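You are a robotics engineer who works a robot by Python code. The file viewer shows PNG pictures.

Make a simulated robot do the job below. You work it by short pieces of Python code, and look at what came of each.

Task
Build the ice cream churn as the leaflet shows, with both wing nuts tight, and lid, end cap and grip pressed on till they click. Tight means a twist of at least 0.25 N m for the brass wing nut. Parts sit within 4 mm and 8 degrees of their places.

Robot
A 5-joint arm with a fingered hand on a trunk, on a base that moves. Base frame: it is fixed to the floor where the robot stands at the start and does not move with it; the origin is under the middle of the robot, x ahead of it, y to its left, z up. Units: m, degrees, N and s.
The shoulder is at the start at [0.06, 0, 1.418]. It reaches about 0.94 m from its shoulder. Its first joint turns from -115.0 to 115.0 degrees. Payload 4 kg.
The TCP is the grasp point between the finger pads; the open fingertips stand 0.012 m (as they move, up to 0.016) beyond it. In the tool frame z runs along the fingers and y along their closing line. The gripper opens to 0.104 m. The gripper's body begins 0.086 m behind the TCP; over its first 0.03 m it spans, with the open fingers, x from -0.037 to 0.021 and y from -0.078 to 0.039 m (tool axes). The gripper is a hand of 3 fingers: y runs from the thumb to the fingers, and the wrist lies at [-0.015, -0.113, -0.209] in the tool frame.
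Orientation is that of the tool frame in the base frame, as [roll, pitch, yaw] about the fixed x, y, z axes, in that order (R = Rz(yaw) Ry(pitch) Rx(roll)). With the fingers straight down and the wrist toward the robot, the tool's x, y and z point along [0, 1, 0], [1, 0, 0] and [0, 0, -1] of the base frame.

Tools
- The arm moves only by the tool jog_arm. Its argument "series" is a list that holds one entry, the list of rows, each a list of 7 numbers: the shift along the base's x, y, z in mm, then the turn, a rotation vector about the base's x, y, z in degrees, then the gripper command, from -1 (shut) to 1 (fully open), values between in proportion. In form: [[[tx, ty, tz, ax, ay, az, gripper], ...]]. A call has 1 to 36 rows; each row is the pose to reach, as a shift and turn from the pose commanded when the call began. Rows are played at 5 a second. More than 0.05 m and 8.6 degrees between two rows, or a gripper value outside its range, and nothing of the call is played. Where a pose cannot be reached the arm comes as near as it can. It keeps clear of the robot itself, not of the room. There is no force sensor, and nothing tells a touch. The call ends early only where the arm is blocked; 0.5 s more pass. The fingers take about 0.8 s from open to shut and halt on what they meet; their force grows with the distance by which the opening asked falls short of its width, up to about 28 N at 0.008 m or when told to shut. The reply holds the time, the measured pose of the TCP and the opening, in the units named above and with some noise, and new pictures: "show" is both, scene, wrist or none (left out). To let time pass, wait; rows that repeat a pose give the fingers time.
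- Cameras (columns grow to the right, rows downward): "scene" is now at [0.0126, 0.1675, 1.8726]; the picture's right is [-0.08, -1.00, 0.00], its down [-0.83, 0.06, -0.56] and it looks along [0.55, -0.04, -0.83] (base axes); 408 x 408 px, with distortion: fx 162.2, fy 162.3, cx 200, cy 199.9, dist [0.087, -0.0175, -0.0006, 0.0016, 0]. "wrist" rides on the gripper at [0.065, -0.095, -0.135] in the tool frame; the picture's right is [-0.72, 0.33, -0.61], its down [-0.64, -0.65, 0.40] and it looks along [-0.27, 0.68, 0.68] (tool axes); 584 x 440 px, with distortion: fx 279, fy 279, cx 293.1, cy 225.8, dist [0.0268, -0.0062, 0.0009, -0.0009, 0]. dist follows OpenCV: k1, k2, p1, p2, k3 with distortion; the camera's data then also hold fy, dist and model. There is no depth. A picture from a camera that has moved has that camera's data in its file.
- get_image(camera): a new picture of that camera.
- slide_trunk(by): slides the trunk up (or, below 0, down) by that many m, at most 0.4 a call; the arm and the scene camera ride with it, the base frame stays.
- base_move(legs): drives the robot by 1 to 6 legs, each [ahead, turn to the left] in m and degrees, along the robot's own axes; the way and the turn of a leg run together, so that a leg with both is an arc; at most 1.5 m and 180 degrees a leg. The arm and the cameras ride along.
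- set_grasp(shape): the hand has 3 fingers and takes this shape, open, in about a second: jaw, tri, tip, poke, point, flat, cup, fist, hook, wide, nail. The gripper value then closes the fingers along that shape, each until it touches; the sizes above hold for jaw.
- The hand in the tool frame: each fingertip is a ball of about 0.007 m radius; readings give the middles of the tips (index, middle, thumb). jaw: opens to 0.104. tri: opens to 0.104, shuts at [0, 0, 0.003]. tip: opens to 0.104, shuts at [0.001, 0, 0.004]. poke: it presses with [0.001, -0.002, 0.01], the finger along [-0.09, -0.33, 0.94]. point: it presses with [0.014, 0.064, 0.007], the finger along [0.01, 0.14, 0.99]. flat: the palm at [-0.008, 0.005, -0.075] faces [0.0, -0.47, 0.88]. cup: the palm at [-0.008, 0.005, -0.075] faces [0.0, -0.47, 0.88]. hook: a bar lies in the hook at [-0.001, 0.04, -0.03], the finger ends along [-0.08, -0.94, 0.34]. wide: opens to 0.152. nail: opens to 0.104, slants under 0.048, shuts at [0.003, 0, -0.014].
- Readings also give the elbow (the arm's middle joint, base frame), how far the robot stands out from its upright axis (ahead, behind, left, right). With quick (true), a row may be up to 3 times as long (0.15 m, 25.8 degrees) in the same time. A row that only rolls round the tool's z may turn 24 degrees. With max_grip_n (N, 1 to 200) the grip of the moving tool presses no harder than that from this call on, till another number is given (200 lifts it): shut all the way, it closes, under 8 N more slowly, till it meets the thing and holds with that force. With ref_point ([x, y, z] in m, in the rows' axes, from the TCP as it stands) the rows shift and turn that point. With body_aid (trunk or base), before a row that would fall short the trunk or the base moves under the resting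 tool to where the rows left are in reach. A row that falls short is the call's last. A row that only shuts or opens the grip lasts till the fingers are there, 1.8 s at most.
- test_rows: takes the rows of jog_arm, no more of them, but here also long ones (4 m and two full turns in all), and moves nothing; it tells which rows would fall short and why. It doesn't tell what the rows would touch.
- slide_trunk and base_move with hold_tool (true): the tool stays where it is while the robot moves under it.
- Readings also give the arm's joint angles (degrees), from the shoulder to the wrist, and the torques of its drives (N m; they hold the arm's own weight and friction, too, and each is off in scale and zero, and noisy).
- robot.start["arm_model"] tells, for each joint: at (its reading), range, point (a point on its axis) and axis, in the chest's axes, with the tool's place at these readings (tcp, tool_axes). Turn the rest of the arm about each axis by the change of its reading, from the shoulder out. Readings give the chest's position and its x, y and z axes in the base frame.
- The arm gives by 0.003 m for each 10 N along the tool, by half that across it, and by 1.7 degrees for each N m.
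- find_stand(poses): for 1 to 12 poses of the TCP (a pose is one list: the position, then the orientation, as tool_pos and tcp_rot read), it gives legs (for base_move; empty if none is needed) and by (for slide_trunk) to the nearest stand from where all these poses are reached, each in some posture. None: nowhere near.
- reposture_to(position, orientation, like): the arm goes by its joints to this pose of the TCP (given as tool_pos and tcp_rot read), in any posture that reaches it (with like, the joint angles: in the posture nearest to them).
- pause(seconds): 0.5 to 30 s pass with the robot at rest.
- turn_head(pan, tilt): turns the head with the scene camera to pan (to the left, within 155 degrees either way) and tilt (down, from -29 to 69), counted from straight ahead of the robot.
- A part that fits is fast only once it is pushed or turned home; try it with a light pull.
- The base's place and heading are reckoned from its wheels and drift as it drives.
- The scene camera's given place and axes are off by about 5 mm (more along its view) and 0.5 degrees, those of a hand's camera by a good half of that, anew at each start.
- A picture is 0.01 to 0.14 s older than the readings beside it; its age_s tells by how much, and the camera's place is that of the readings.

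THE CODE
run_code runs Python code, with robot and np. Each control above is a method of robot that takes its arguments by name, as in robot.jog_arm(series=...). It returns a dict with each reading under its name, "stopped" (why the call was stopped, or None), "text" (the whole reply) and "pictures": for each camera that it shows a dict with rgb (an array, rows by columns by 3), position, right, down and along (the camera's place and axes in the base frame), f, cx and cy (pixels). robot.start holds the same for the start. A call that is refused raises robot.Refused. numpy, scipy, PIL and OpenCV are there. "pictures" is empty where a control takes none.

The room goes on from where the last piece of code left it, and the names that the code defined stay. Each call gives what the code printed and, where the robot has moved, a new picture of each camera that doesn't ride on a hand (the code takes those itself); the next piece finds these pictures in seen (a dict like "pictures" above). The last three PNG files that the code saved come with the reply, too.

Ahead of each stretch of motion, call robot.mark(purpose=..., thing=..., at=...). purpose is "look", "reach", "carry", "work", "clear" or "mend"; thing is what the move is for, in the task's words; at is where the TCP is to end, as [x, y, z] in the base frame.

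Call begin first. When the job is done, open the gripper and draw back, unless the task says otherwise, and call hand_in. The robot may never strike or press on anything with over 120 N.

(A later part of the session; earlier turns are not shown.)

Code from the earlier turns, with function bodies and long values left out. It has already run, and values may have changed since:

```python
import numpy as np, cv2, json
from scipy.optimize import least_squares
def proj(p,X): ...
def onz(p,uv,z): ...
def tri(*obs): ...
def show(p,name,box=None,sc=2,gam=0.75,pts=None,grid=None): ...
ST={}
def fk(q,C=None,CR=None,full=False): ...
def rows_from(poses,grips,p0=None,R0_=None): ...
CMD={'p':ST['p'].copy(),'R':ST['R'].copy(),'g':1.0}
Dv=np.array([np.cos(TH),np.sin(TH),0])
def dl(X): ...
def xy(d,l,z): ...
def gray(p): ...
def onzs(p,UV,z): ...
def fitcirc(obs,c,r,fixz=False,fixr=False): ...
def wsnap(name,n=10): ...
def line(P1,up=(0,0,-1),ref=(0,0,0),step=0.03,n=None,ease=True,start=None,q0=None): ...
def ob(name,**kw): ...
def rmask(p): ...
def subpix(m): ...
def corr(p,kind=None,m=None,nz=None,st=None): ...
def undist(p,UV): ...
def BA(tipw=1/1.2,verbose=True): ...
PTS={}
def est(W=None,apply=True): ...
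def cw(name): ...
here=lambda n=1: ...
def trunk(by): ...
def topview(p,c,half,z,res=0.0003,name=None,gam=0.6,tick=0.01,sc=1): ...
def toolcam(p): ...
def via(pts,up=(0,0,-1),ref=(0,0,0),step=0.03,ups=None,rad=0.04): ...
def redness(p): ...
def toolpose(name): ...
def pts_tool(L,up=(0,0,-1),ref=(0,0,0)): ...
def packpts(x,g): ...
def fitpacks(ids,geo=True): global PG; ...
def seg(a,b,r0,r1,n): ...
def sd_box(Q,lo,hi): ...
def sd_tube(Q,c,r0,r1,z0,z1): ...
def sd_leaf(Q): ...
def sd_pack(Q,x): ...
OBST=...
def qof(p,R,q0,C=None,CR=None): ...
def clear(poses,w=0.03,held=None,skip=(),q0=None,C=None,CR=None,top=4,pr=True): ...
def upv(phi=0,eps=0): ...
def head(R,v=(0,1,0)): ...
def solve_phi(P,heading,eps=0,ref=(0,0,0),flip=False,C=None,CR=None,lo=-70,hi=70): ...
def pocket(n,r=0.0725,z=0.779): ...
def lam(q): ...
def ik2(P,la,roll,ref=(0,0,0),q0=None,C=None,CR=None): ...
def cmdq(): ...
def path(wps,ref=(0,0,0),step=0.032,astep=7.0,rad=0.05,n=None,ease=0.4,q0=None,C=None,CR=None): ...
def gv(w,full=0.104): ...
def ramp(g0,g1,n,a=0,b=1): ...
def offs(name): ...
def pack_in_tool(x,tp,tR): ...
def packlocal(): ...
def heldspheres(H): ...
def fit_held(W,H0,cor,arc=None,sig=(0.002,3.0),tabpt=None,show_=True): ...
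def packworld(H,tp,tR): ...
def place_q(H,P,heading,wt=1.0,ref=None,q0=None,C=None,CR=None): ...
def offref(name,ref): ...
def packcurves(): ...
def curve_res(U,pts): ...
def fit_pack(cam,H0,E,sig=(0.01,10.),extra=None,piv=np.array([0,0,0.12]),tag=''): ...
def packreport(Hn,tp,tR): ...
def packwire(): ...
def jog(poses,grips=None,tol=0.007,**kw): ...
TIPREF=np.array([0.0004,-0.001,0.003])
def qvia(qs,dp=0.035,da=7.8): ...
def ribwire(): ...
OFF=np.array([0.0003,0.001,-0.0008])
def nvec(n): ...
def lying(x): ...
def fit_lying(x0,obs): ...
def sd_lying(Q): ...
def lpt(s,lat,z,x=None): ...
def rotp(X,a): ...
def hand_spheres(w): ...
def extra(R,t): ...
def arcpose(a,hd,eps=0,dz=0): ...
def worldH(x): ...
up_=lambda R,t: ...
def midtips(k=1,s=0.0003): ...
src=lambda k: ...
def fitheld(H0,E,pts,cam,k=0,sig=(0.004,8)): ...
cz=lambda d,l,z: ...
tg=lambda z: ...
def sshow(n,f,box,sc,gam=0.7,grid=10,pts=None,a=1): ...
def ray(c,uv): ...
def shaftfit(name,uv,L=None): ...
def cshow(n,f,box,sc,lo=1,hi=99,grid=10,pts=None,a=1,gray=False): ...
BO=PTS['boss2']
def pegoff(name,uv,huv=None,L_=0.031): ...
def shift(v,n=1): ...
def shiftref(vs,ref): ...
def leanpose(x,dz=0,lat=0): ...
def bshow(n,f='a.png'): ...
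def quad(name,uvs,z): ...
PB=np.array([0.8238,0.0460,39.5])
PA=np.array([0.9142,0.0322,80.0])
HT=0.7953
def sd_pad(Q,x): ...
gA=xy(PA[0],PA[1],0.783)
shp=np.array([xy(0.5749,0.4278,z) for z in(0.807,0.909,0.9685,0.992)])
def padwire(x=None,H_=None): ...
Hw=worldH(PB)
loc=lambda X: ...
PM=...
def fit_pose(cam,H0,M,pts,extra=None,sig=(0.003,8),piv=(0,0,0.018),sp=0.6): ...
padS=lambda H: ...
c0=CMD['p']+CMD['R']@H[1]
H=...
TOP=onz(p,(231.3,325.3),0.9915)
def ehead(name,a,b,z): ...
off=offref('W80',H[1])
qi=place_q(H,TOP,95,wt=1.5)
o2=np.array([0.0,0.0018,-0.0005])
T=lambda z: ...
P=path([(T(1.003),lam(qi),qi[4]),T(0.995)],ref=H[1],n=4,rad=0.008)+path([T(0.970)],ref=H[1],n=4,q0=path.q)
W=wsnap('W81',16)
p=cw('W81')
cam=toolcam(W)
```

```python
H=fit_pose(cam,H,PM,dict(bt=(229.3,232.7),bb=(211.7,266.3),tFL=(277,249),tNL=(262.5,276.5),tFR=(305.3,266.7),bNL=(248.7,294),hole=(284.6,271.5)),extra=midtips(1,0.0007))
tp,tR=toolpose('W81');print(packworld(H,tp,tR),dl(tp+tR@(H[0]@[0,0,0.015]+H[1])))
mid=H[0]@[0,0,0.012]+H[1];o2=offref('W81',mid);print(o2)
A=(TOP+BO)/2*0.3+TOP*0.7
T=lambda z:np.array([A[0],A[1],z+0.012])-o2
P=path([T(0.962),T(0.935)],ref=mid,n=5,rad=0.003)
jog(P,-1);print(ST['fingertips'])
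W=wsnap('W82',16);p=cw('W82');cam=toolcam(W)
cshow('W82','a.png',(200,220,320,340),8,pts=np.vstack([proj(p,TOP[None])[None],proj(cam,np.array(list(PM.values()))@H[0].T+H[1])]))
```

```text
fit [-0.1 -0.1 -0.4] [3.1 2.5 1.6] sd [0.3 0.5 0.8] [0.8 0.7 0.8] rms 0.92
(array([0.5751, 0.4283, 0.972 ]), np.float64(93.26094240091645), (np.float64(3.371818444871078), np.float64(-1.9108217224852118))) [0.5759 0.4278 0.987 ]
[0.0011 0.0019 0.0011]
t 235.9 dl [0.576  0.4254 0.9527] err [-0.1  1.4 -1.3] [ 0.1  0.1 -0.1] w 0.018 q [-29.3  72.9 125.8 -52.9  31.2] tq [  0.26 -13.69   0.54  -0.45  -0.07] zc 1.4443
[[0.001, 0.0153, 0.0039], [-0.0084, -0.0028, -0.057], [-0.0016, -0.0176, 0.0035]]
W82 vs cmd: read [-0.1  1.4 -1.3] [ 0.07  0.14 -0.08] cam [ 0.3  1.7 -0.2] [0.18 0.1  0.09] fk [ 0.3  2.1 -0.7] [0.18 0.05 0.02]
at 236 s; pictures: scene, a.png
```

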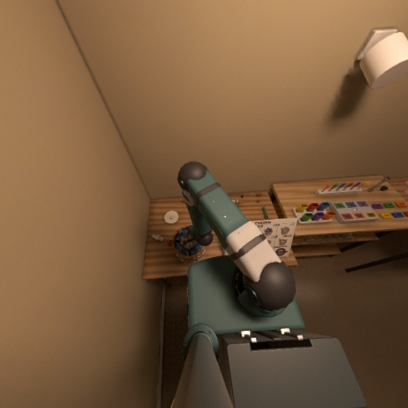

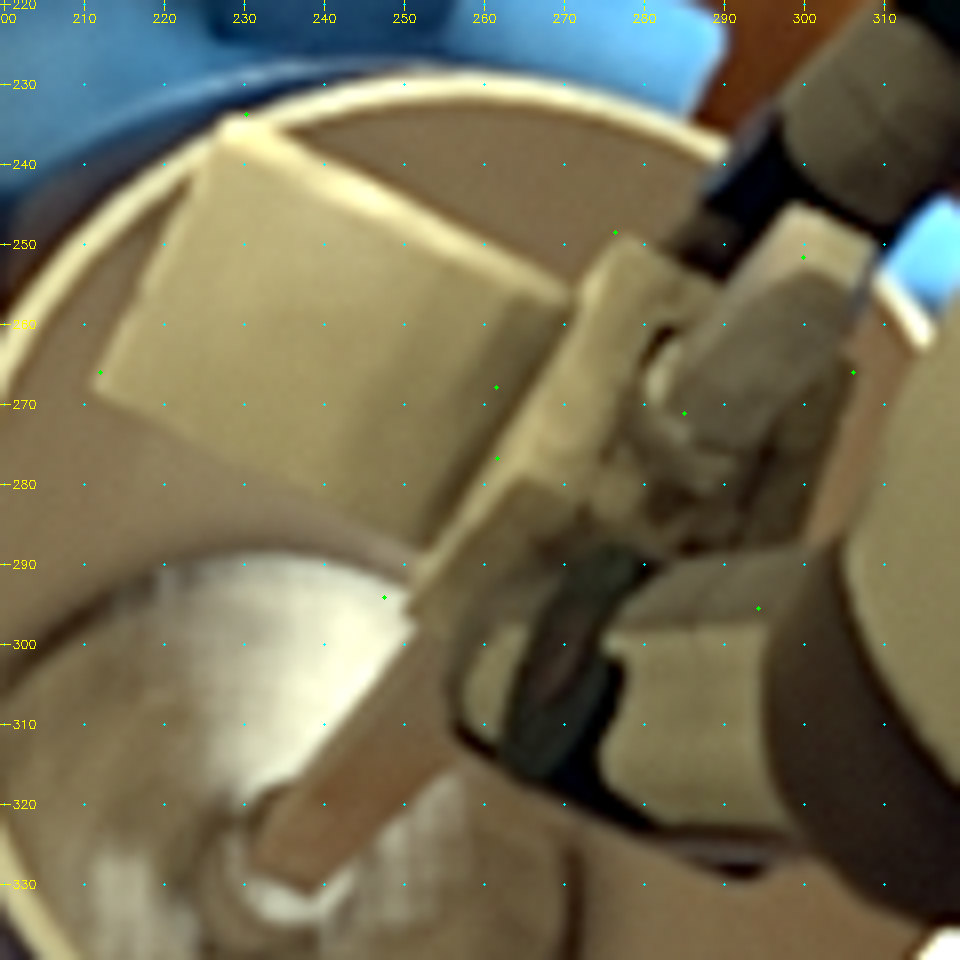

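```python
P=shiftref([[0,0,-0.008],[0,0,-0.019],[0,0,-0.028]],TIPREF);clear(P,0.032,top=4)
jog(P,-1)
robot.mark(purpose='clear',thing='paddle',at=list(map(float,CMD['p']+[0,0,0.08])))
jog(here(2),gv(0.032),max_grip_n=200)
W=wsnap('W83',16);p=cw('W83')
cshow('W83','a.png',(170,200,350,380),5.5,pts=np.vstack([proj(p,shp),proj(p,padwire(H_=worldH([0.575,0.4278,95,0.807])))]))
```

```text
clear: [('can', 10, 2, [0.001, 0.029, -0.01]), ('shaft', 13, 2, [0.0, -0.028, -0.01]), ('pack2', 25, 2, [-0.011, 0.026, -0.048]), ('pack4', 26, 2, [0.0, -0.039, -0.035])]
t 236.8 dl [0.5757 0.4251 0.9249] err [-0.5  1.2 -1.1] [ 0.1  0.1 -0.1] w 0.017 q [-29.3  77.7 121.7 -53.5  31.2] tq [  0.87 -14.07   1.1   -0.59  -0.09] zc 1.4443
t 238.5 dl [0.5757 0.4249 0.9252] err [-0.6  1.  -0.8] [ 0.1  0.1 -0.1] w 0.0306 q [-29.3  77.6 121.8 -53.4  31.2] tq [  0.5  -14.18   0.67  -0.57  -0.07] zc 1.4443
W83 vs cmd: read [-0.6  1.  -0.8] [ 0.07  0.13 -0.09] cam [-0.2  0.2  0.1] [0.04 0.1  0.05] fk [-0.5  1.9  0.2] [0.12 0.24 0.02]
at 238 s; pictures: scene, a.png
```

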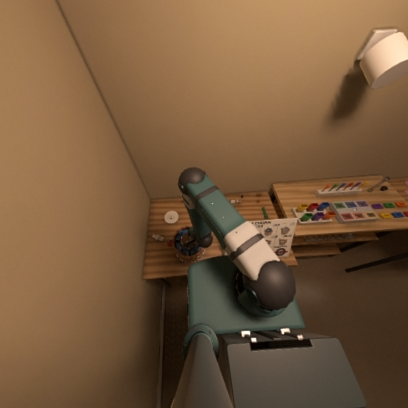

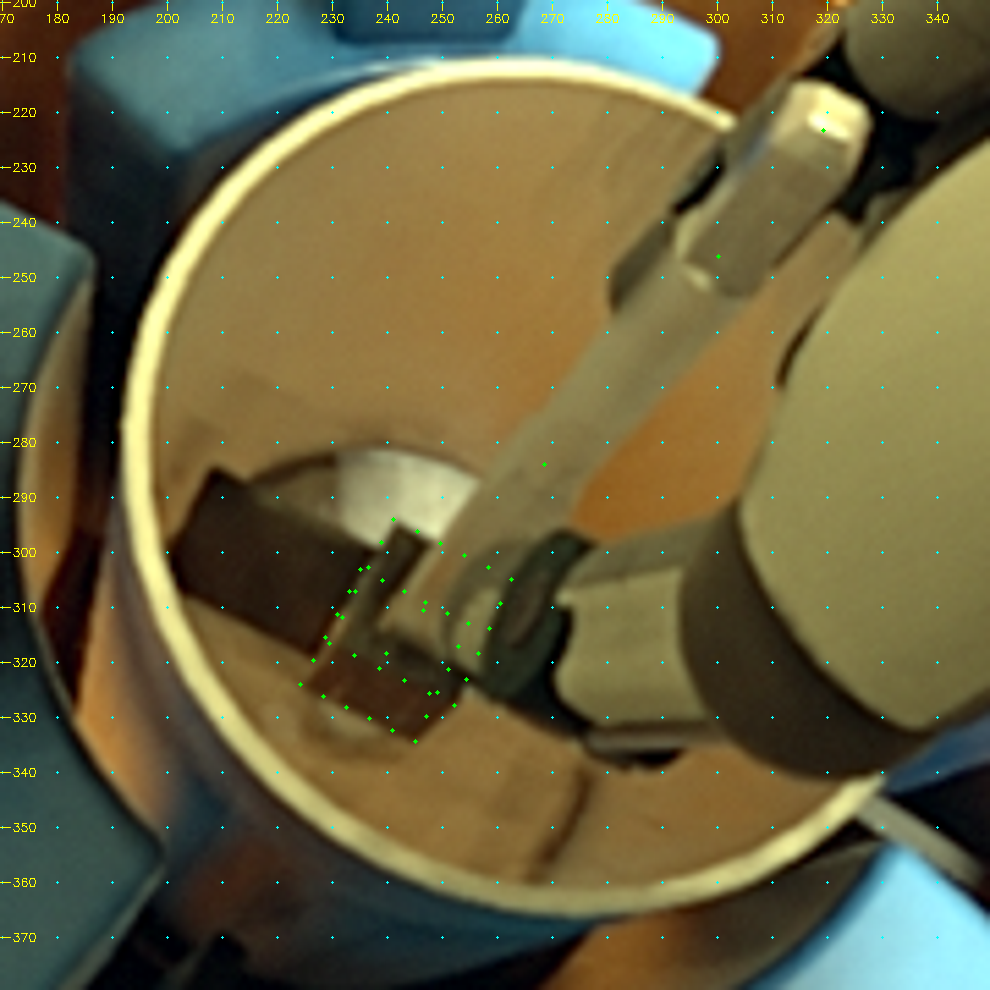

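```python
TOP=tri((cw('W80'),(231.3,325.3)),(cw('W83'),(319.7,221.5)));print(dl(TOP[0]),TOP[1]);TOP=onz(cw('W83'),(319.7,221.5),0.992);print(dl(TOP))
print(ehead('W83',(238,315.3),(249,320),0.838),ehead('W83',(315.5,222.7),(323,226),0.992))
sp=np.array([TOP[0],TOP[1],0.979]);o2=np.array([0,0.001,-0.0005])
solve_phi(gA,PA[2]-90,ref=TIPREF,lo=-30,hi=30,C=ST['C']-[0,0,0.075]);qA=solve_phi.q;print(qA,lam(qA))
hA=head(fk(ik2(sp,lam(qA),qA[4],TIPREF)[0])[1]);print('A arrives with closing heading',hA)
ph=solve_phi(sp-o2,95,eps=29,ref=TIPREF,lo=-40,hi=10);qt=solve_phi.q;print(ph,qt,lam(qt))
f0=CMD['p']+CMD['R']@TIPREF
P=path([f0+[0,0,0.03],(sp-o2+[0,0,-0.008],18,-5),(sp-o2,lam(qt),qt[4])],ref=TIPREF,rad=0.03,astep=7.8);print(len(P));clear(P,0.026,top=4)
print(robot.test_rows(series=[rows_from(P,-1)])['text'][:100])
```

```text
[0.5749 0.4278 0.9931] [0.0003 0.0003]
[0.5759 0.4279 0.992 ]
(np.float64(98.3), np.float64(10.4)) (np.float64(101.1), np.float64(3.7))
[ 16.1021 102.9941  40.0766  -0.4172  -8.9957] 37.346422691813075
A arrives with closing heading 39.02436993720561
-18.04874244441016 [-38.672   61.9246 122.128  -21.1376 -67.3105] 17.08494293288905
17
clear: [('shaft', 5, 7, [0.0, -0.026, -0.01]), ('can', 23, 0, [0.001, 0.026, -0.01]), ('pack2', 34, 0, [0.002, 0.033, -0.022]), ('pack4', 36, 0, [0.0, -0.031, -0.023])]
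every row is in reach
fingertips at the last pose, as now bent (base frame): [[0.669, 0.29, 0.966],
at 238 s; pictures: scene
```

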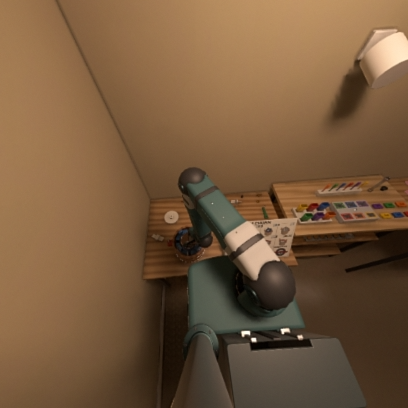

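```python
TOP=xy(0.5751,0.4278,0.993);sp=np.array([TOP[0],TOP[1],0.9805])
ph=solve_phi(sp-o2,96,eps=29,ref=TIPREF,lo=-40,hi=10);qt=solve_phi.q
P=path([f0+[0,0,0.035],(sp-o2+[0,0,-0.002],18,-5),(sp-o2,lam(qt),qt[4])],ref=TIPREF,rad=0.03,astep=7.8);print(len(P));assert clear(P,0.03,top=3)>0.004
robot.mark(purpose='reach',thing='shaft',at=list(map(float,sp)))
jog(P,ramp(gv(0.032),gv(0.024),len(P),0.75,1.0))
W=wsnap('W84',16);p=cw('W84')
shp=np.array([xy(0.575,0.4278,z) for z in(0.838,0.909,0.9695,0.993)])
cshow('W84','a.png',(200,220,330,340),8,pts=proj(p,shp))
tp,tR=toolpose('W84');T_=np.array(ST['fingertips'])[[0,2]]@tR.T+tp;print(dl(T_),dl(T_.mean(0)))
```

```text
18
clear: [('shaft', 9, 6, [0.0, -0.027, -0.01]), ('can', 21, 0, [0.001, 0.028, -0.01]), ('pack2', 33, 0, [0.002, 0.034, -0.022])]
t 243.2 dl [0.5737 0.4297 0.9815] err [-0.6  0.8 -1.6] [ 0.3  0.1 -0. ] w 0.0215 q [-39.1  61.9 122.7 -22.4 -68.3] tq [  0.6  -14.29  -0.66  -0.34  -0.09] zc 1.4443
W84 vs cmd: read [-0.6  0.8 -1.6] [ 0.26  0.05 -0.04] cam [ 1.1  2.7 -0.8] [ 0.16 -0.05  0.07] fk [ 0.   2.2 -0.8] [ 0.12 -0.05 -0.03]
[[0.5746 0.4463 0.9694]
 [0.5776 0.4135 0.9892]] [0.5761 0.4299 0.9793]
at 243 s; pictures: scene, a.png
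```

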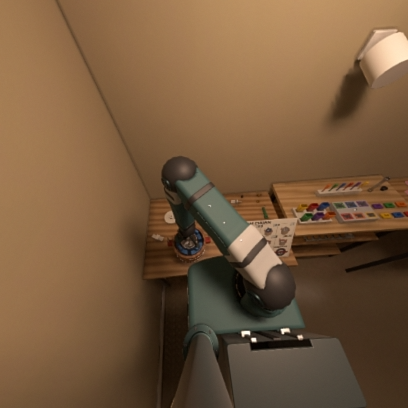

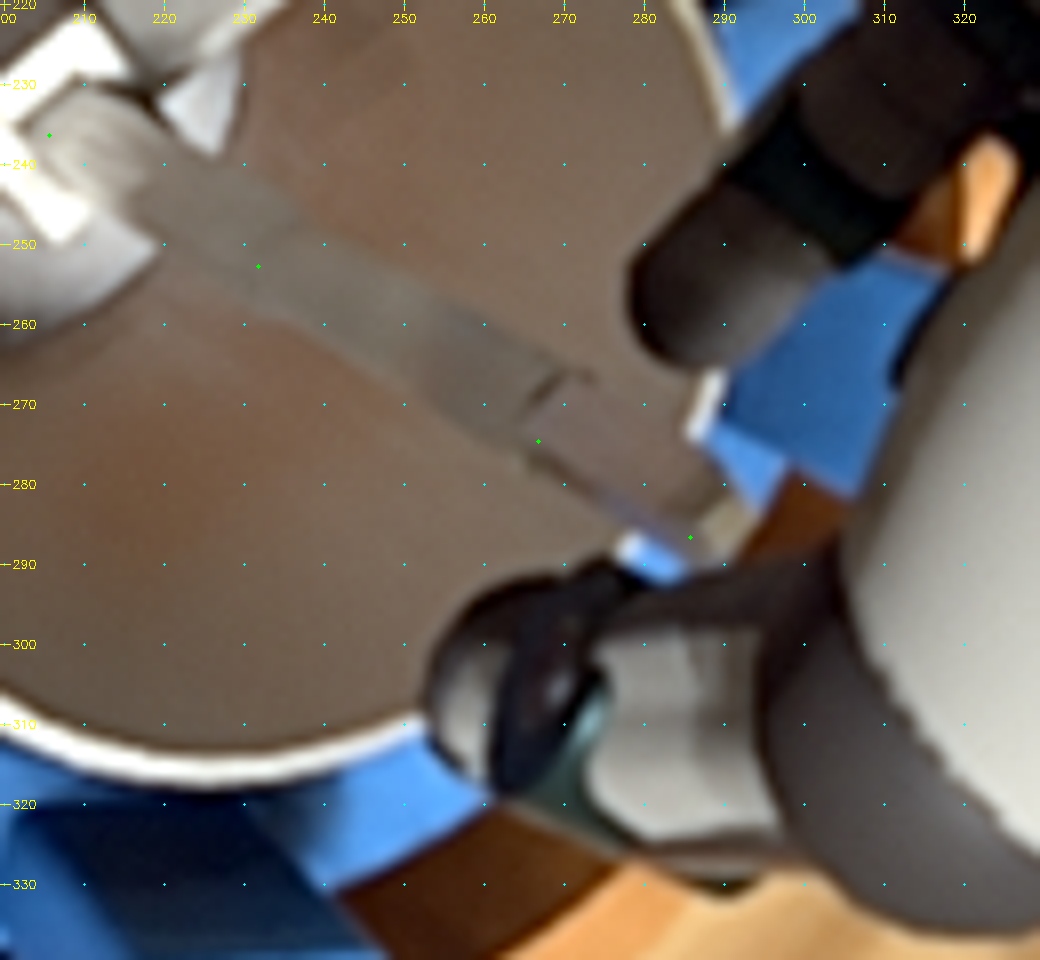

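```python
ob('shtop2',W80=(231.3,325.3),W83=(319.7,221.5),W84=(290,285.5));BA(verbose=False);TOP=PTS['shtop2'];print(dl(TOP),proj(cw('W84'),TOP))
o2=offref('W84',TIPREF);print(o2)
sp=np.array([TOP[0],TOP[1],TOP[2]-0.0125])
solve_phi(sp-o2,96,eps=29,ref=TIPREF,lo=-40,hi=10);P=[fk(solve_phi.q)];print((P[0][0]-CMD['p'])*1e3)
robot.mark(purpose='work',thing='shaft',at=list(map(float,sp)))
jog(P+P,[gv(0.024),-1],max_grip_n=4);f=np.array(ST['fingertips']);print(f)
assert abs(f[0,0]-f[2,0])<0.005 and f[0,1]-f[2,1]>0.016
P=[]
for s in np.linspace(0,1,11)[1:]:
    s=0.6*s+0.4*(3*s*s-2*s**3);solve_phi(sp-o2*(1-0.5*s),96+(38-96)*s,eps=29-4*s*s,ref=TIPREF,lo=-40,hi=10);P.append(fk(solve_phi.q))
jog(P,-1);print(ST['fingertips'])
W=wsnap('W85',16);p=cw('W85')
cshow('W85','a.png',(170,190,330,350),6,pts=np.vstack([proj(p,shp),proj(p,padwire(H_=worldH([0.575,0.4278,39,0.807])))]))
```

```text
[0.5738 0.4286 0.9955] [289.8669 285.5286]
[ 0.0008  0.0021 -0.0012]
[-1.8161 -0.0068  3.2392]
t 244.7 dl [0.5728 0.4298 0.9848] err [ 0.4  1.2 -1.5] [ 0.3 -0.  -0.1] w 0.007 q [-39.2  61.3 123.3 -22.5 -68.2] tq [  0.6  -14.75  -0.98  -0.35  -0.11] zc 1.4442
[[ 0.0012  0.0082  0.0039]
 [-0.009  -0.0031 -0.052 ]
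 [ 0.0001 -0.0118  0.0028]]
t 247.1 dl [0.5758 0.4289 0.985 ] err [ 0.3  0.3 -0.9] [-0.   0.1 -0.1] w 0.006 q [-33.   60.9 117.9 -10.8  -6.8] tq [  0.68 -14.5   -1.53  -0.19  -0.06] zc 1.4443
[[0.0012, 0.0082, 0.0039], [-0.0091, -0.0025, -0.0543], [0.0001, -0.0118, 0.0028]]
W85 vs cmd: read [ 0.3  0.3 -0.9] [-0.05  0.08 -0.1 ] cam [ 0.  -1.2 -1.2] [ 0.06 -0.07 -0.01] fk [-0.8  1.  -0.8] [ 0.04  0.1  -0.11]
at 247 s; pictures: scene, a.png
```

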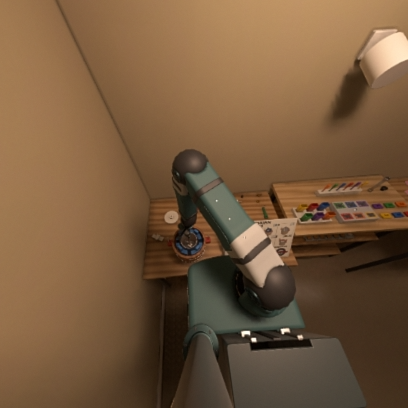

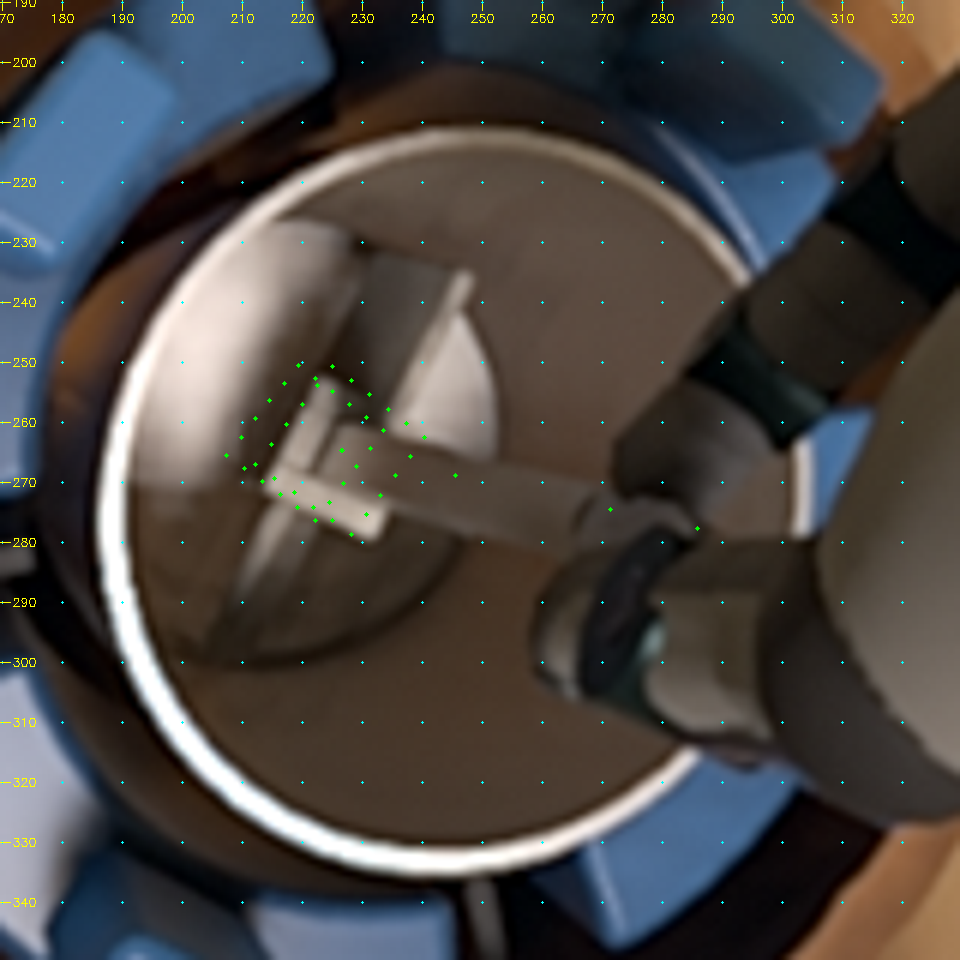

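```python
print(ehead('W85',(213.3,271.3),(232,280),0.838),ehead('W85',(222.7,251.7),(213.3,271.3),0.838))
f0=CMD['p']+CMD['R']@TIPREF;DZ=0.07
hov=gA+[0,0,0.032]-OFF
P=here(1)+path([f0+[0,0,0.035],(xy(0.80,0.20,1.0),lam(qA),qA[4]),hov+[0,0,DZ+0.03]-0.01*Dv,hov+[0,0,DZ]],ref=TIPREF,rad=0.04,step=0.038)
print(len(P),path.q);assert clear(P[2:],0.024,top=4)>0.006
robot.mark(purpose='clear',thing='shaft',at=list(map(float,f0+[0,0,0.035])))
jog(P[:3],gv(0.024),max_grip_n=200)
W=wsnap('W86',12)
robot.mark(purpose='reach',thing='paddle',at=list(map(float,gA)))
jog(P[3:],ramp(gv(0.024),gv(0.036),len(P)-3,0.2,0.6))
trunk(-DZ)
W=wsnap('W87',20);p=cw('W87')
sshow('W87','b.png',(190,230,330,370),7,gam=0.8,pts=proj(p,padwire(PA)))
show(W,'a.png',sc=2,gam=0.6,grid=40)
cshow('W86','c.png',(170,210,330,350),6,pts=proj(cw('W86'),shp))
```

```text
(np.float64(139.6), np.float64(22.9)) (np.float64(51.9), np.float64(23.0))
17 [16.1707 96.5082 48.7986 -2.6533 -8.9957]
clear: [('shaft', 37, 0, [0.001, 0.025, -0.01]), ('wall', 56, 14, [0.003, 0.038, -0.035]), ('pack2', 71, 1, [0.001, 0.025, -0.01]), ('studR', 71, 2, [0.0, -0.025, -0.01])]
t 249.0 dl [0.5943 0.4078 1.0179] err [-0.5 -1.6 -1.6] [ 0.1  0.1 -0.4] w 0.023 q [-29.   55.1 121.8 -10.9  -6.9] tq [  0.43 -14.99  -2.1   -0.26  -0.11] zc 1.4443
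W86 vs cmd: read [-0.5 -1.6 -1.6] [ 0.13  0.13 -0.37] cam [-0.9 -1.1 -1. ] [ 0.02  0.15 -0.13] fk [-1.4  0.3 -1.1] [ 0.04  0.21 -0.24]
t 252.2 dl [0.9158 0.0294 0.8868] err [ 0.3 -1.6 -2. ] [ 0.2 -0.1 -0.5] w 0.034 q [16.3 96.9 48.3 -2.5 -8.6] tq [  0.32 -20.3   -5.85  -0.58  -0.08] zc 1.4443
trunk None [0.2531 0.1645 1.3741] err [ 0.6 -2.8 -1.6] t 253.6
W87 vs cmd: read [ 0.6 -2.8 -1.6] [ 0.05 -0.24 -0.31] cam [ 1.4 -2.2 -1.9] [ 0.08 -0.24 -0.17] fk [ 0.1 -2.2 -1.8] [ 0.07 -0.23 -0.26]
at 254 s; pictures: scene, b.png, a.png, c.png
```

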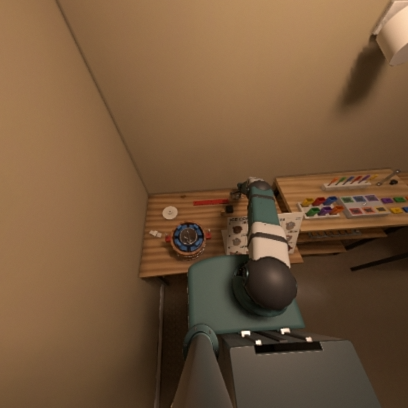

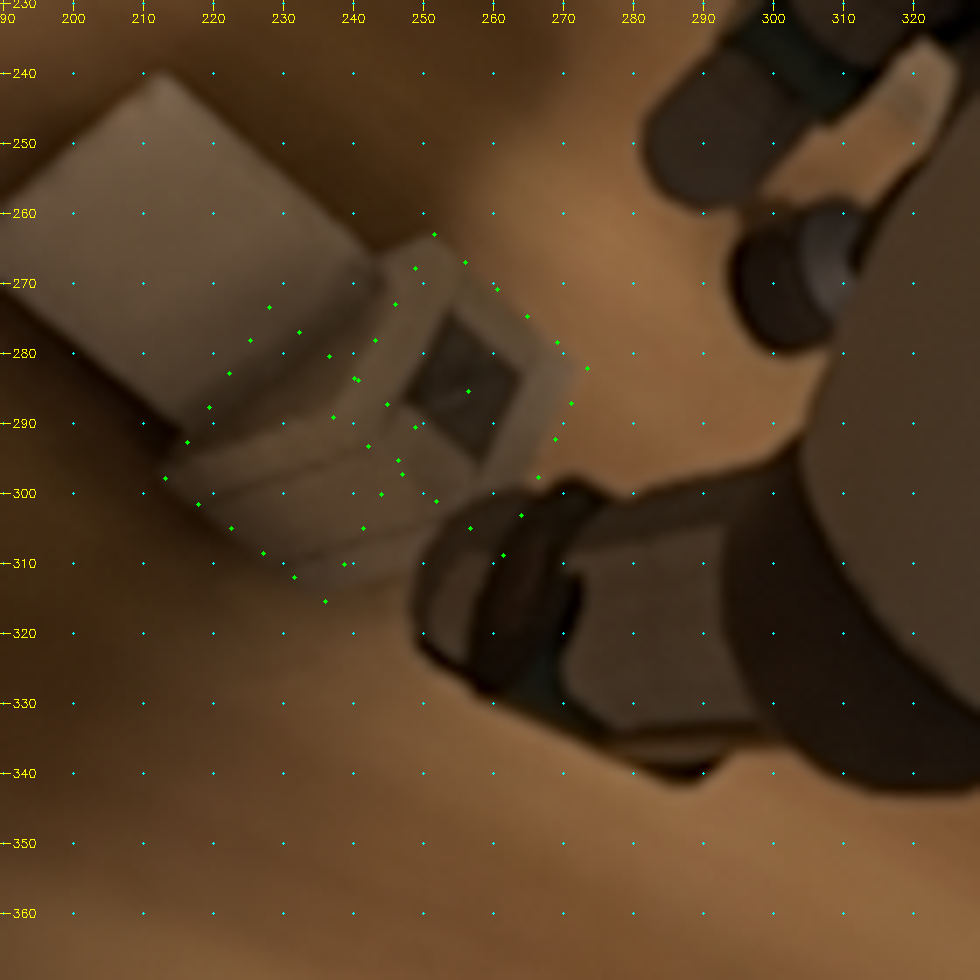

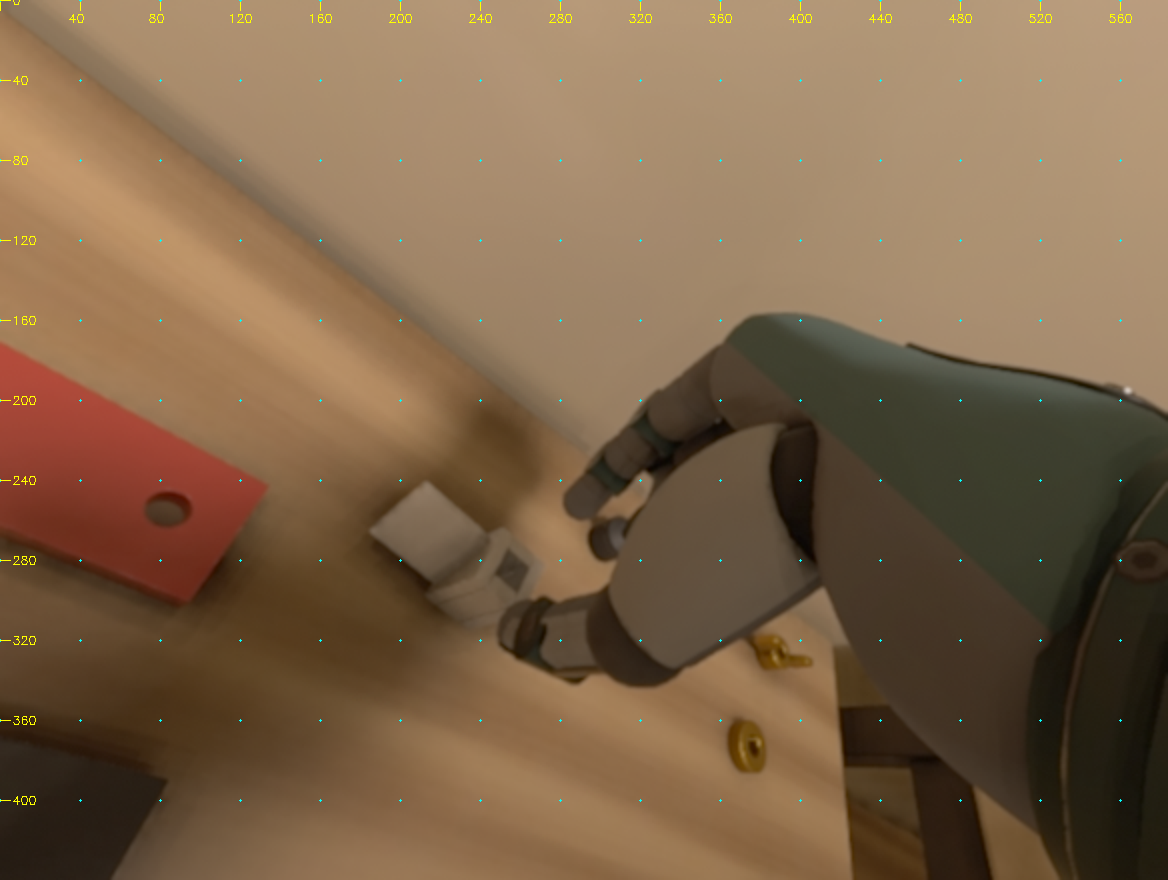

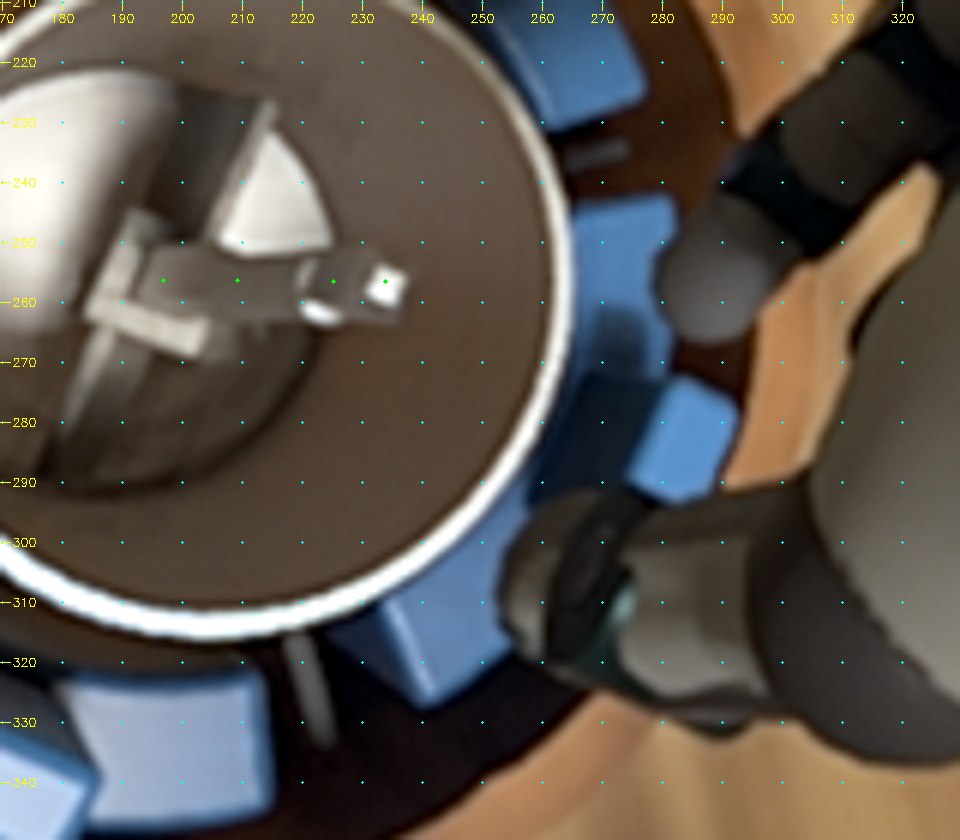

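```python
ob('padA',W87=(255.8,285));ob('brR',W87=(84.5,254.5));ob('collar',W87=(376.3,373.3),W59=(308,353.3));ob('nut2',W87=(388.5,325.5));ob('shtop2',W86=(233.8,257.3));BA(verbose=False)
TOP=PTS['shtop2'];print(dl(TOP),dl(PTS['collar']),dl(PTS['nut2']),ehead('W86',(184.3,261.7),(202.5,269.7),0.838))
c_=dl(onz(cw('W87'),(255.8,285),HT));print(c_);PA[:2]=c_[:2]
gA=xy(PA[0],PA[1],0.783);O=offref('W87',TIPREF);print(O)
P=path([gA-O*0.8],ref=TIPREF,n=3)
jog(P+P[-1:],[gv(0.036)]*3+[-1],max_grip_n=5);f=np.array(ST['fingertips']);print(f)
assert abs(f[0,0]-f[2,0])<0.005 and ST['width']>0.016
Hw=worldH(PA);tp,tR=CMD['p']+O*0.8,CMD['R'];H=(tR.T@Hw[0],tR.T@(Hw[1]-tp));OBST.pop('padA')
robot.mark(purpose='carry',thing='paddle',at=list(map(float,xy(0.575,0.428,0.97))))
c0=CMD['p']+CMD['R']@H[1]
P=path([c0+[0,0,0.09],xy(0.79,0.20,0.96),xy(0.67,0.37,1.013),xy(0.607,0.418,1.008)],ref=H[1],rad=0.08,step=0.036)
print(len(P));assert clear(P[1:],0.02,padS(H),top=5)>0.008
jog(P,-1);print(ST['fingertips'])
W=wsnap('W88',24);p=cw('W88');cam=toolcam(W)
shp=np.array([[TOP[0],TOP[1],z] for z in(0.838,0.909,0.9705,TOP[2])])
cshow('W88','a.png',(160,200,330,370),6,pts=np.vstack([proj(p,shp),proj(cam,np.array(list(PM.values()))@H[0].T+H[1])]))
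```

```text
[0.5739 0.4283 0.9956] [ 0.9108 -0.1488  0.7699] [ 0.9687 -0.1723  0.7708] (np.float64(136.6), np.float64(22.4))
[0.9145 0.0322 0.7953]
[ 0.0011 -0.002  -0.0008]
t 255.8 dl [0.9145 0.0309 0.7861] err [-0.3 -2.4 -0.6] [ 0.1 -0.2 -0.5] w 0.0153 q [ 16.1 104.3  38.5  -0.3  -8.6] tq [  0.32 -19.66  -6.4   -0.6   -0.05] zc 1.3741
[[ 0.0013  0.0141  0.0039]
 [-0.009  -0.0023 -0.051 ]
 [-0.0004 -0.0178  0.0035]]
Traceback (most recent call last):
  File "code163", line 7, in <module>
    assert abs(f[0,0]-f[2,0])<0.005 and ST['width']>0.016
           ^^^^^^^^^^^^^^^^^^^^^^^^^^^^^^^^^^^^^^^^^^^^^^
AssertionError
at 256 s; pictures: scene
```

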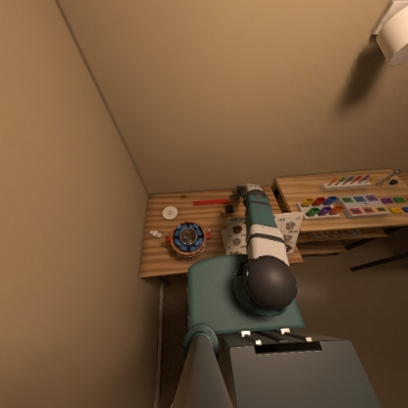

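```python
Hw=worldH(PA);tp,tR=CMD['p']+O*0.8,CMD['R'];H=(tR.T@Hw[0],tR.T@(Hw[1]-tp))
W=wsnap('W88',20);cam=toolcam(W)
cshow('W88','a.png',(180,200,330,340),7,pts=proj(cam,np.array(list(PM.values()))@H[0].T+H[1]))
```

```text
W88 vs cmd: read [-0.3 -2.4 -0.6] [ 0.08 -0.24 -0.53] cam [ 0.1 -1.7 -1. ] [ 0.03 -0.27 -0.49] fk [-0.7 -2.7 -1.8] [ 0.07 -0.21 -0.46]
at 256 s; pictures: a.png
```

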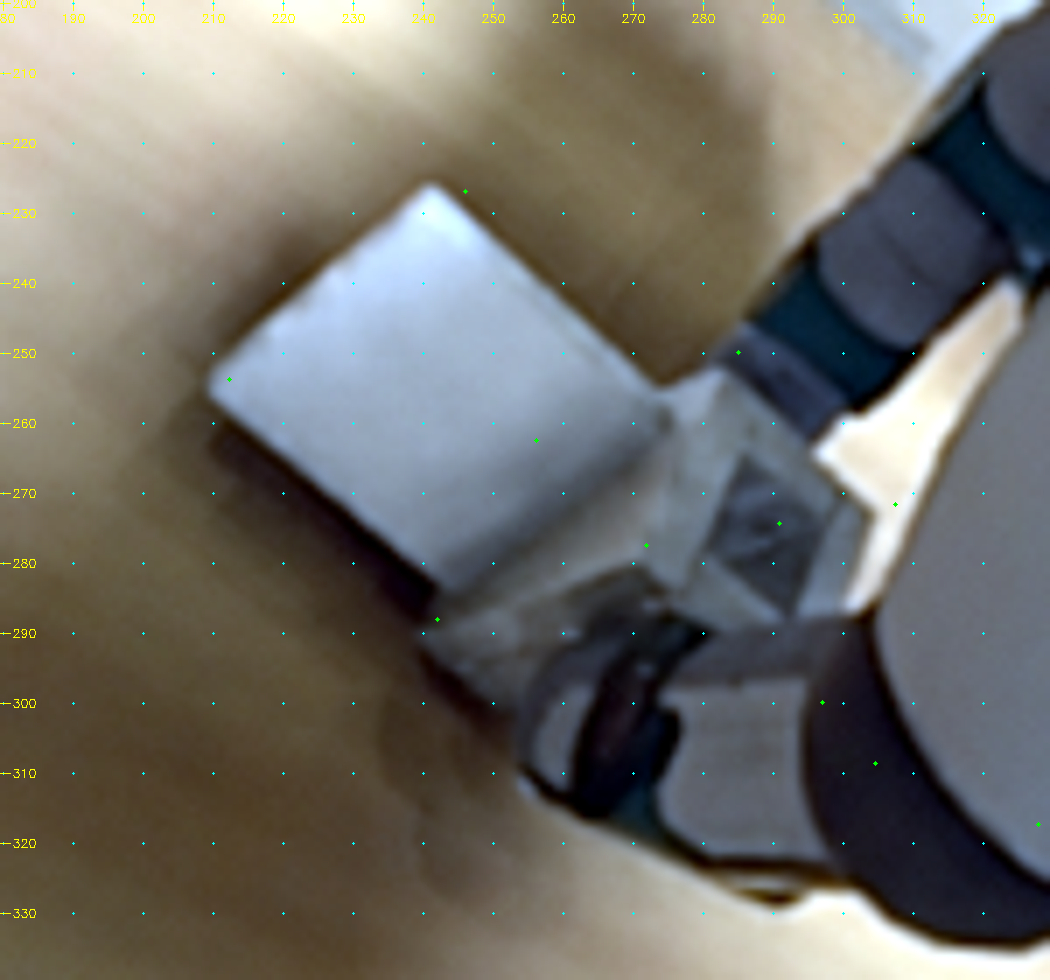

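```python
HA,HB=worldH(PA),worldH(PB)
for k,uA,uB in(('bt',(212.7,240),(221.8,258.3)),('bb',(184.7,265.3),(211,283.2))):
    s=least_squares(lambda x:np.r_[proj(cw('W87'),HA[0]@x+HA[1])-uA,proj(cw('W78'),HB[0]@x+HB[1])-uB],PM[k],x_scale=1e-3);print(k,s.x,s.fun);PM[k]=s.x;PM[k+'2']=s.x*[-1,-1,1]
OBST.pop('padA')
robot.mark(purpose='carry',thing='paddle',at=list(map(float,xy(0.575,0.428,0.97))))
c0=CMD['p']+CMD['R']@H[1]
P=path([c0+[0,0,0.09],xy(0.79,0.20,0.96),xy(0.67,0.37,1.013),xy(0.607,0.422,1.008)],ref=H[1],rad=0.08,step=0.036)
print(len(P));assert clear(P[1:],0.02,padS(H),top=5)>0.008
jog(P,-1);print(ST['fingertips'])
W=wsnap('W89',24);p=cw('W89');cam=toolcam(W)
shp=np.array([[TOP[0],TOP[1],z] for z in(0.838,0.909,0.9705,TOP[2])])
cshow('W89','a.png',(130,200,320,360),6,pts=np.vstack([proj(p,shp),proj(cam,np.array(list(PM.values()))@H[0].T+H[1])]))
```

```text
bt [ 0.0408 -0.0054  0.0282] [-0.1734  1.4645 -0.1689 -1.6204]
bb [0.0407 0.007  0.0032] [-0.074   0.7679 -0.0784 -0.873 ]
17
clear: [('shaft', 20, 15, [0.031, -0.001, 0.003]), ('table', 52, 0, [0.031, -0.001, 0.003]), ('wall', 58, 0, [0.003, 0.037, -0.035]), ('pack2', 68, 15, [-0.029, -0.001, 0.009]), ('pack3', 78, 14, [0.031, -0.001, 0.003])]
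t 259.7 dl [0.6077 0.4227 1.0274] err [-0.1  0.3 -1.6] [-0.2 -0.2  0.1] w 0.0151 q [-29.9  43.9 138.6 -39.9  -9.2] tq [  0.08 -12.93  -1.69  -0.54  -0.06] zc 1.3741
[[0.0007, 0.0137, 0.0055], [-0.0089, -0.001, -0.0559], [-0.0004, -0.0178, 0.0035]]
W89 vs cmd: read [-0.1  0.3 -1.6] [-0.18 -0.16  0.06] cam [ 1.  -1.5 -0.9] [-0.16 -0.18  0.12] fk [-0.3 -1.1 -1.8] [-0.19 -0.1   0.11]
at 260 s; pictures: scene, a.png
```

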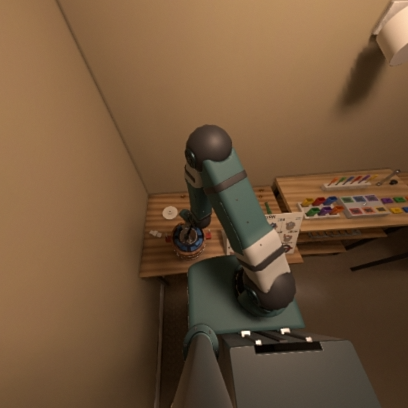

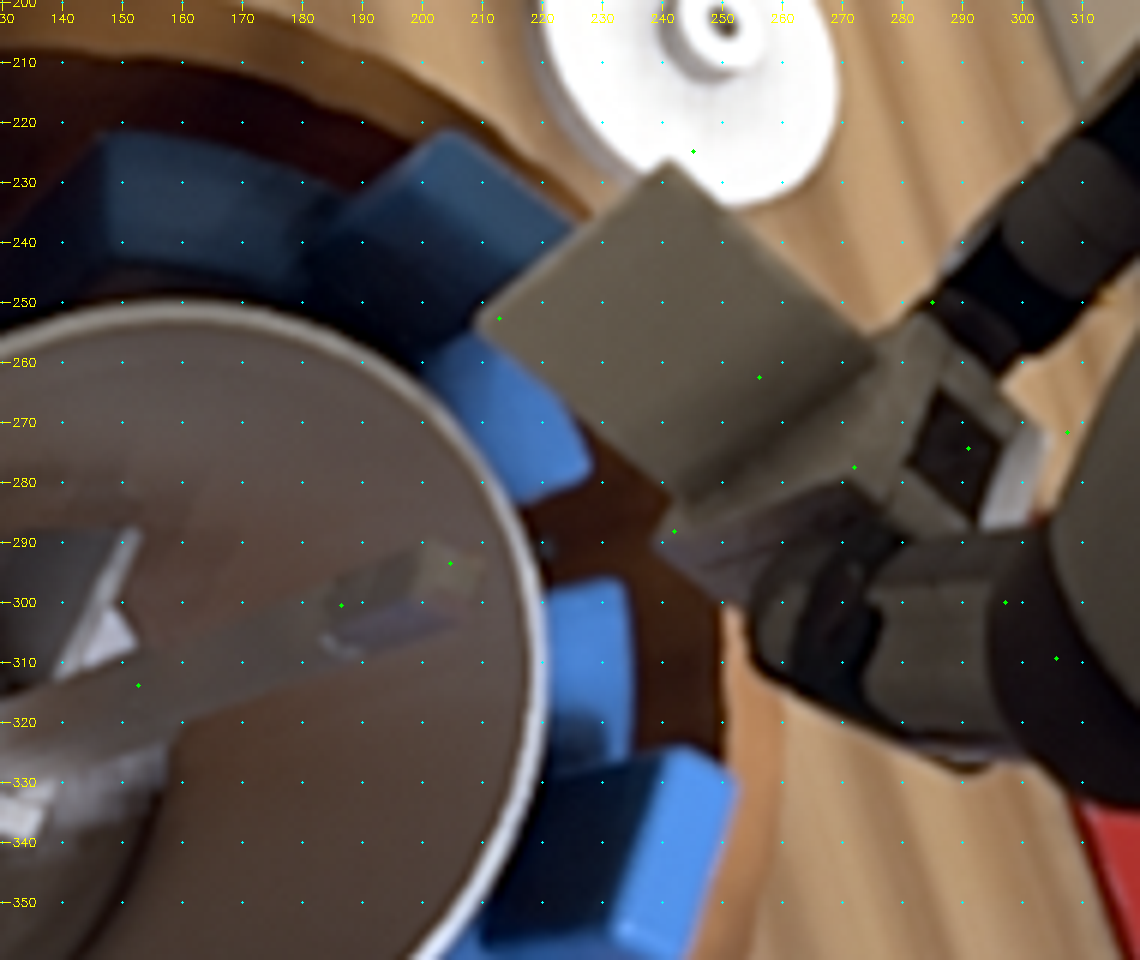

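```python
for k in('tFL','tNL','tFR','tNR','bNL','bFL'): PM[k]=np.array(PM[k],float);PM[k][:2]=np.sign(PM[k][:2])*0.0105
ob('shtop2',W89=(206.3,294.7));ob('lidhole',W89=(250.3,203.3));BA(verbose=False);TOP=PTS['shtop2'];print(dl(TOP))
cam=toolcam(W)
H=fit_pose(cam,H,PM,dict(bt=(241.3,226),bb=(208.7,253.7),tFL=(283,251.7),tNL=(271,279),tFR=(304.3,272),bNL=(238.3,290),hole=(289,275.5)),extra=midtips(1,0.001))
tp,tR=toolpose('W89');print(packworld(H,tp,tR));T89=onz(cw('W89'),(206.3,294.7),TOP[2]);print(dl(T89))
o2=offref('W89',H[1]);print(o2)
qi=place_q(H,TOP,138,wt=1.5);print(lam(qi))
```

```text
[0.5741 0.4277 0.9958]
fit [ 1.7 -2.3 -0.5] [ 0.9  1.7 -1.7] sd [0.3 0.5 0.7] [0.9 0.8 0.7] rms 0.68
(array([0.6047, 0.4214, 1.0071]), np.float64(127.54570367797022), (np.float64(1.676421450113499), np.float64(-0.5892859898848758)))
[0.5742 0.4274 0.9958]
[ 0.0009 -0.0012 -0.0012]
place [-33.7  46.5 141.7 -46.8 -14.2] tilt [-0.5  1.7] yaw err -2.7 pos [-0.  0. -0.]
38.628656005045684
at 260 s; pictures: none, as the robot has not moved
```

```python
qi=place_q(H,TOP,136,wt=2.5)
o2=np.array([0.0005,0.0006,-0.0008])
T=lambda z:np.array([TOP[0],TOP[1],z])-o2
P=path([(T(1.006),lam(qi),qi[4]),T(0.998)],ref=H[1],n=4,rad=0.008)+path([T(0.976)],ref=H[1],n=4,q0=path.q)
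jog(P,-1);print(ST['fingertips'])
W=wsnap('W90',16);p=cw('W90');cam=toolcam(W)
cshow('W90','a.png',(180,200,330,340),7,pts=np.vstack([proj(p,TOP[None])[None],proj(cam,np.array(list(PM.values()))@H[0].T+H[1])]))
```

```text
place [-33.4  46.6 141.7 -47.  -12.3] tilt [-0.2  0.5] yaw err -2.4 pos [-0.  0. -0.]
t 261.5 dl [0.5776 0.4256 0.9959] err [-0.3 -2.4 -1.7] [-0.1  0.  -0.1] w 0.015 q [-33.   51.1 139.9 -49.7 -12.5] tq [  0.63 -12.97  -0.58  -0.65  -0.07] zc 1.3741
[[0.0015, 0.0139, 0.0042], [-0.0089, -0.0016, -0.0576], [-0.0004, -0.0178, 0.0035]]
W90 vs cmd: read [-0.3 -2.4 -1.7] [-0.06  0.01 -0.12] cam [ 2.4 -1.5 -0.5] [-0.21 -0.17 -0.04] fk [ 0.3 -2.4 -2. ] [-0.13 -0.04 -0.17]
at 262 s; pictures: scene, a.png
```

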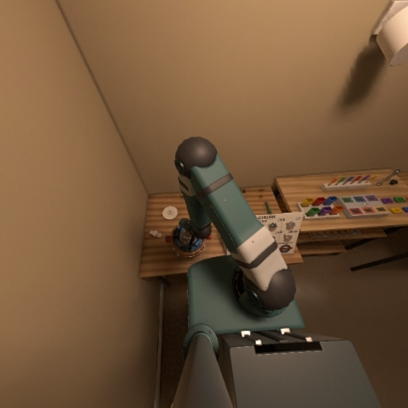

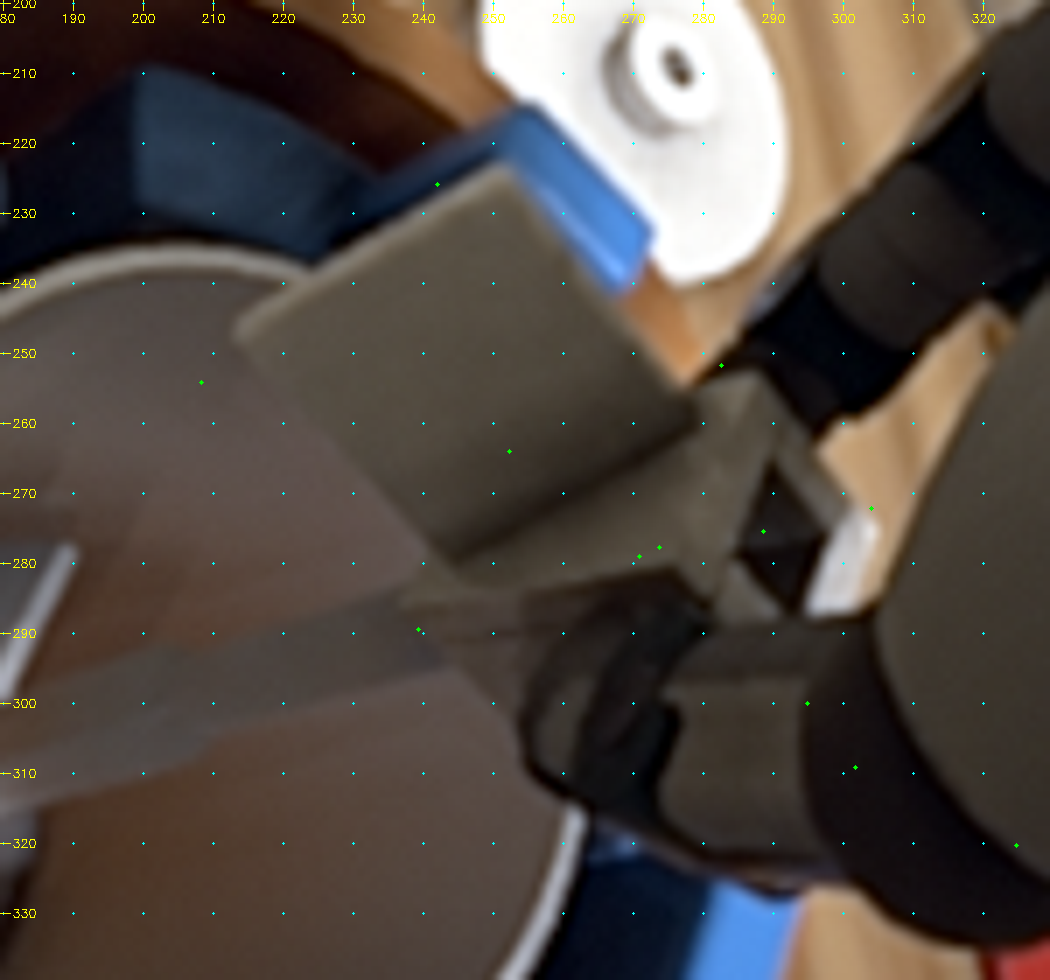

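```python
H2=fit_pose(cam,H,PM,dict(bt=(251.7,222.7),bb=(212.7,247.3),tFL=(287.5,252),tNL=(277,280.5),tFR=(305.3,275),bNL=(237,286.5),hole=(291.5,277.5)),extra=midtips(1,0.001),sig=(0.003,15))
tp,tR=toolpose('W90');print(packworld(H2,tp,tR));print([dl(tp+tR@(H2[0]@[0,0,z]+H2[1])) for z in(0,0.015,0.03)],dl(TOP))
X=np.array([[TOP[0],TOP[1],z] for z in np.arange(0.90,0.996,0.005)])
cshow('W90','a.png',(180,200,330,340),7,pts=np.vstack([proj(p,X),proj(cam,np.array(list(PM.values()))@H2[0].T+H2[1])]))
```

```text
fit [ 0.5 -1.  -2. ] [1.  9.2 0.9] sd [0.3 0.5 0.7] [0.9 0.7 0.7] rms 0.97
(array([0.5732, 0.4279, 0.9783]), np.float64(132.5609889595485), (np.float64(6.188298798661134), np.float64(-5.650996350301107)))
[array([0.5732, 0.4279, 0.9783]), array([0.5748, 0.4264, 0.9931]), array([0.5765, 0.425 , 1.008 ])] [0.5741 0.4277 0.9958]
at 262 s; pictures: a.png
```

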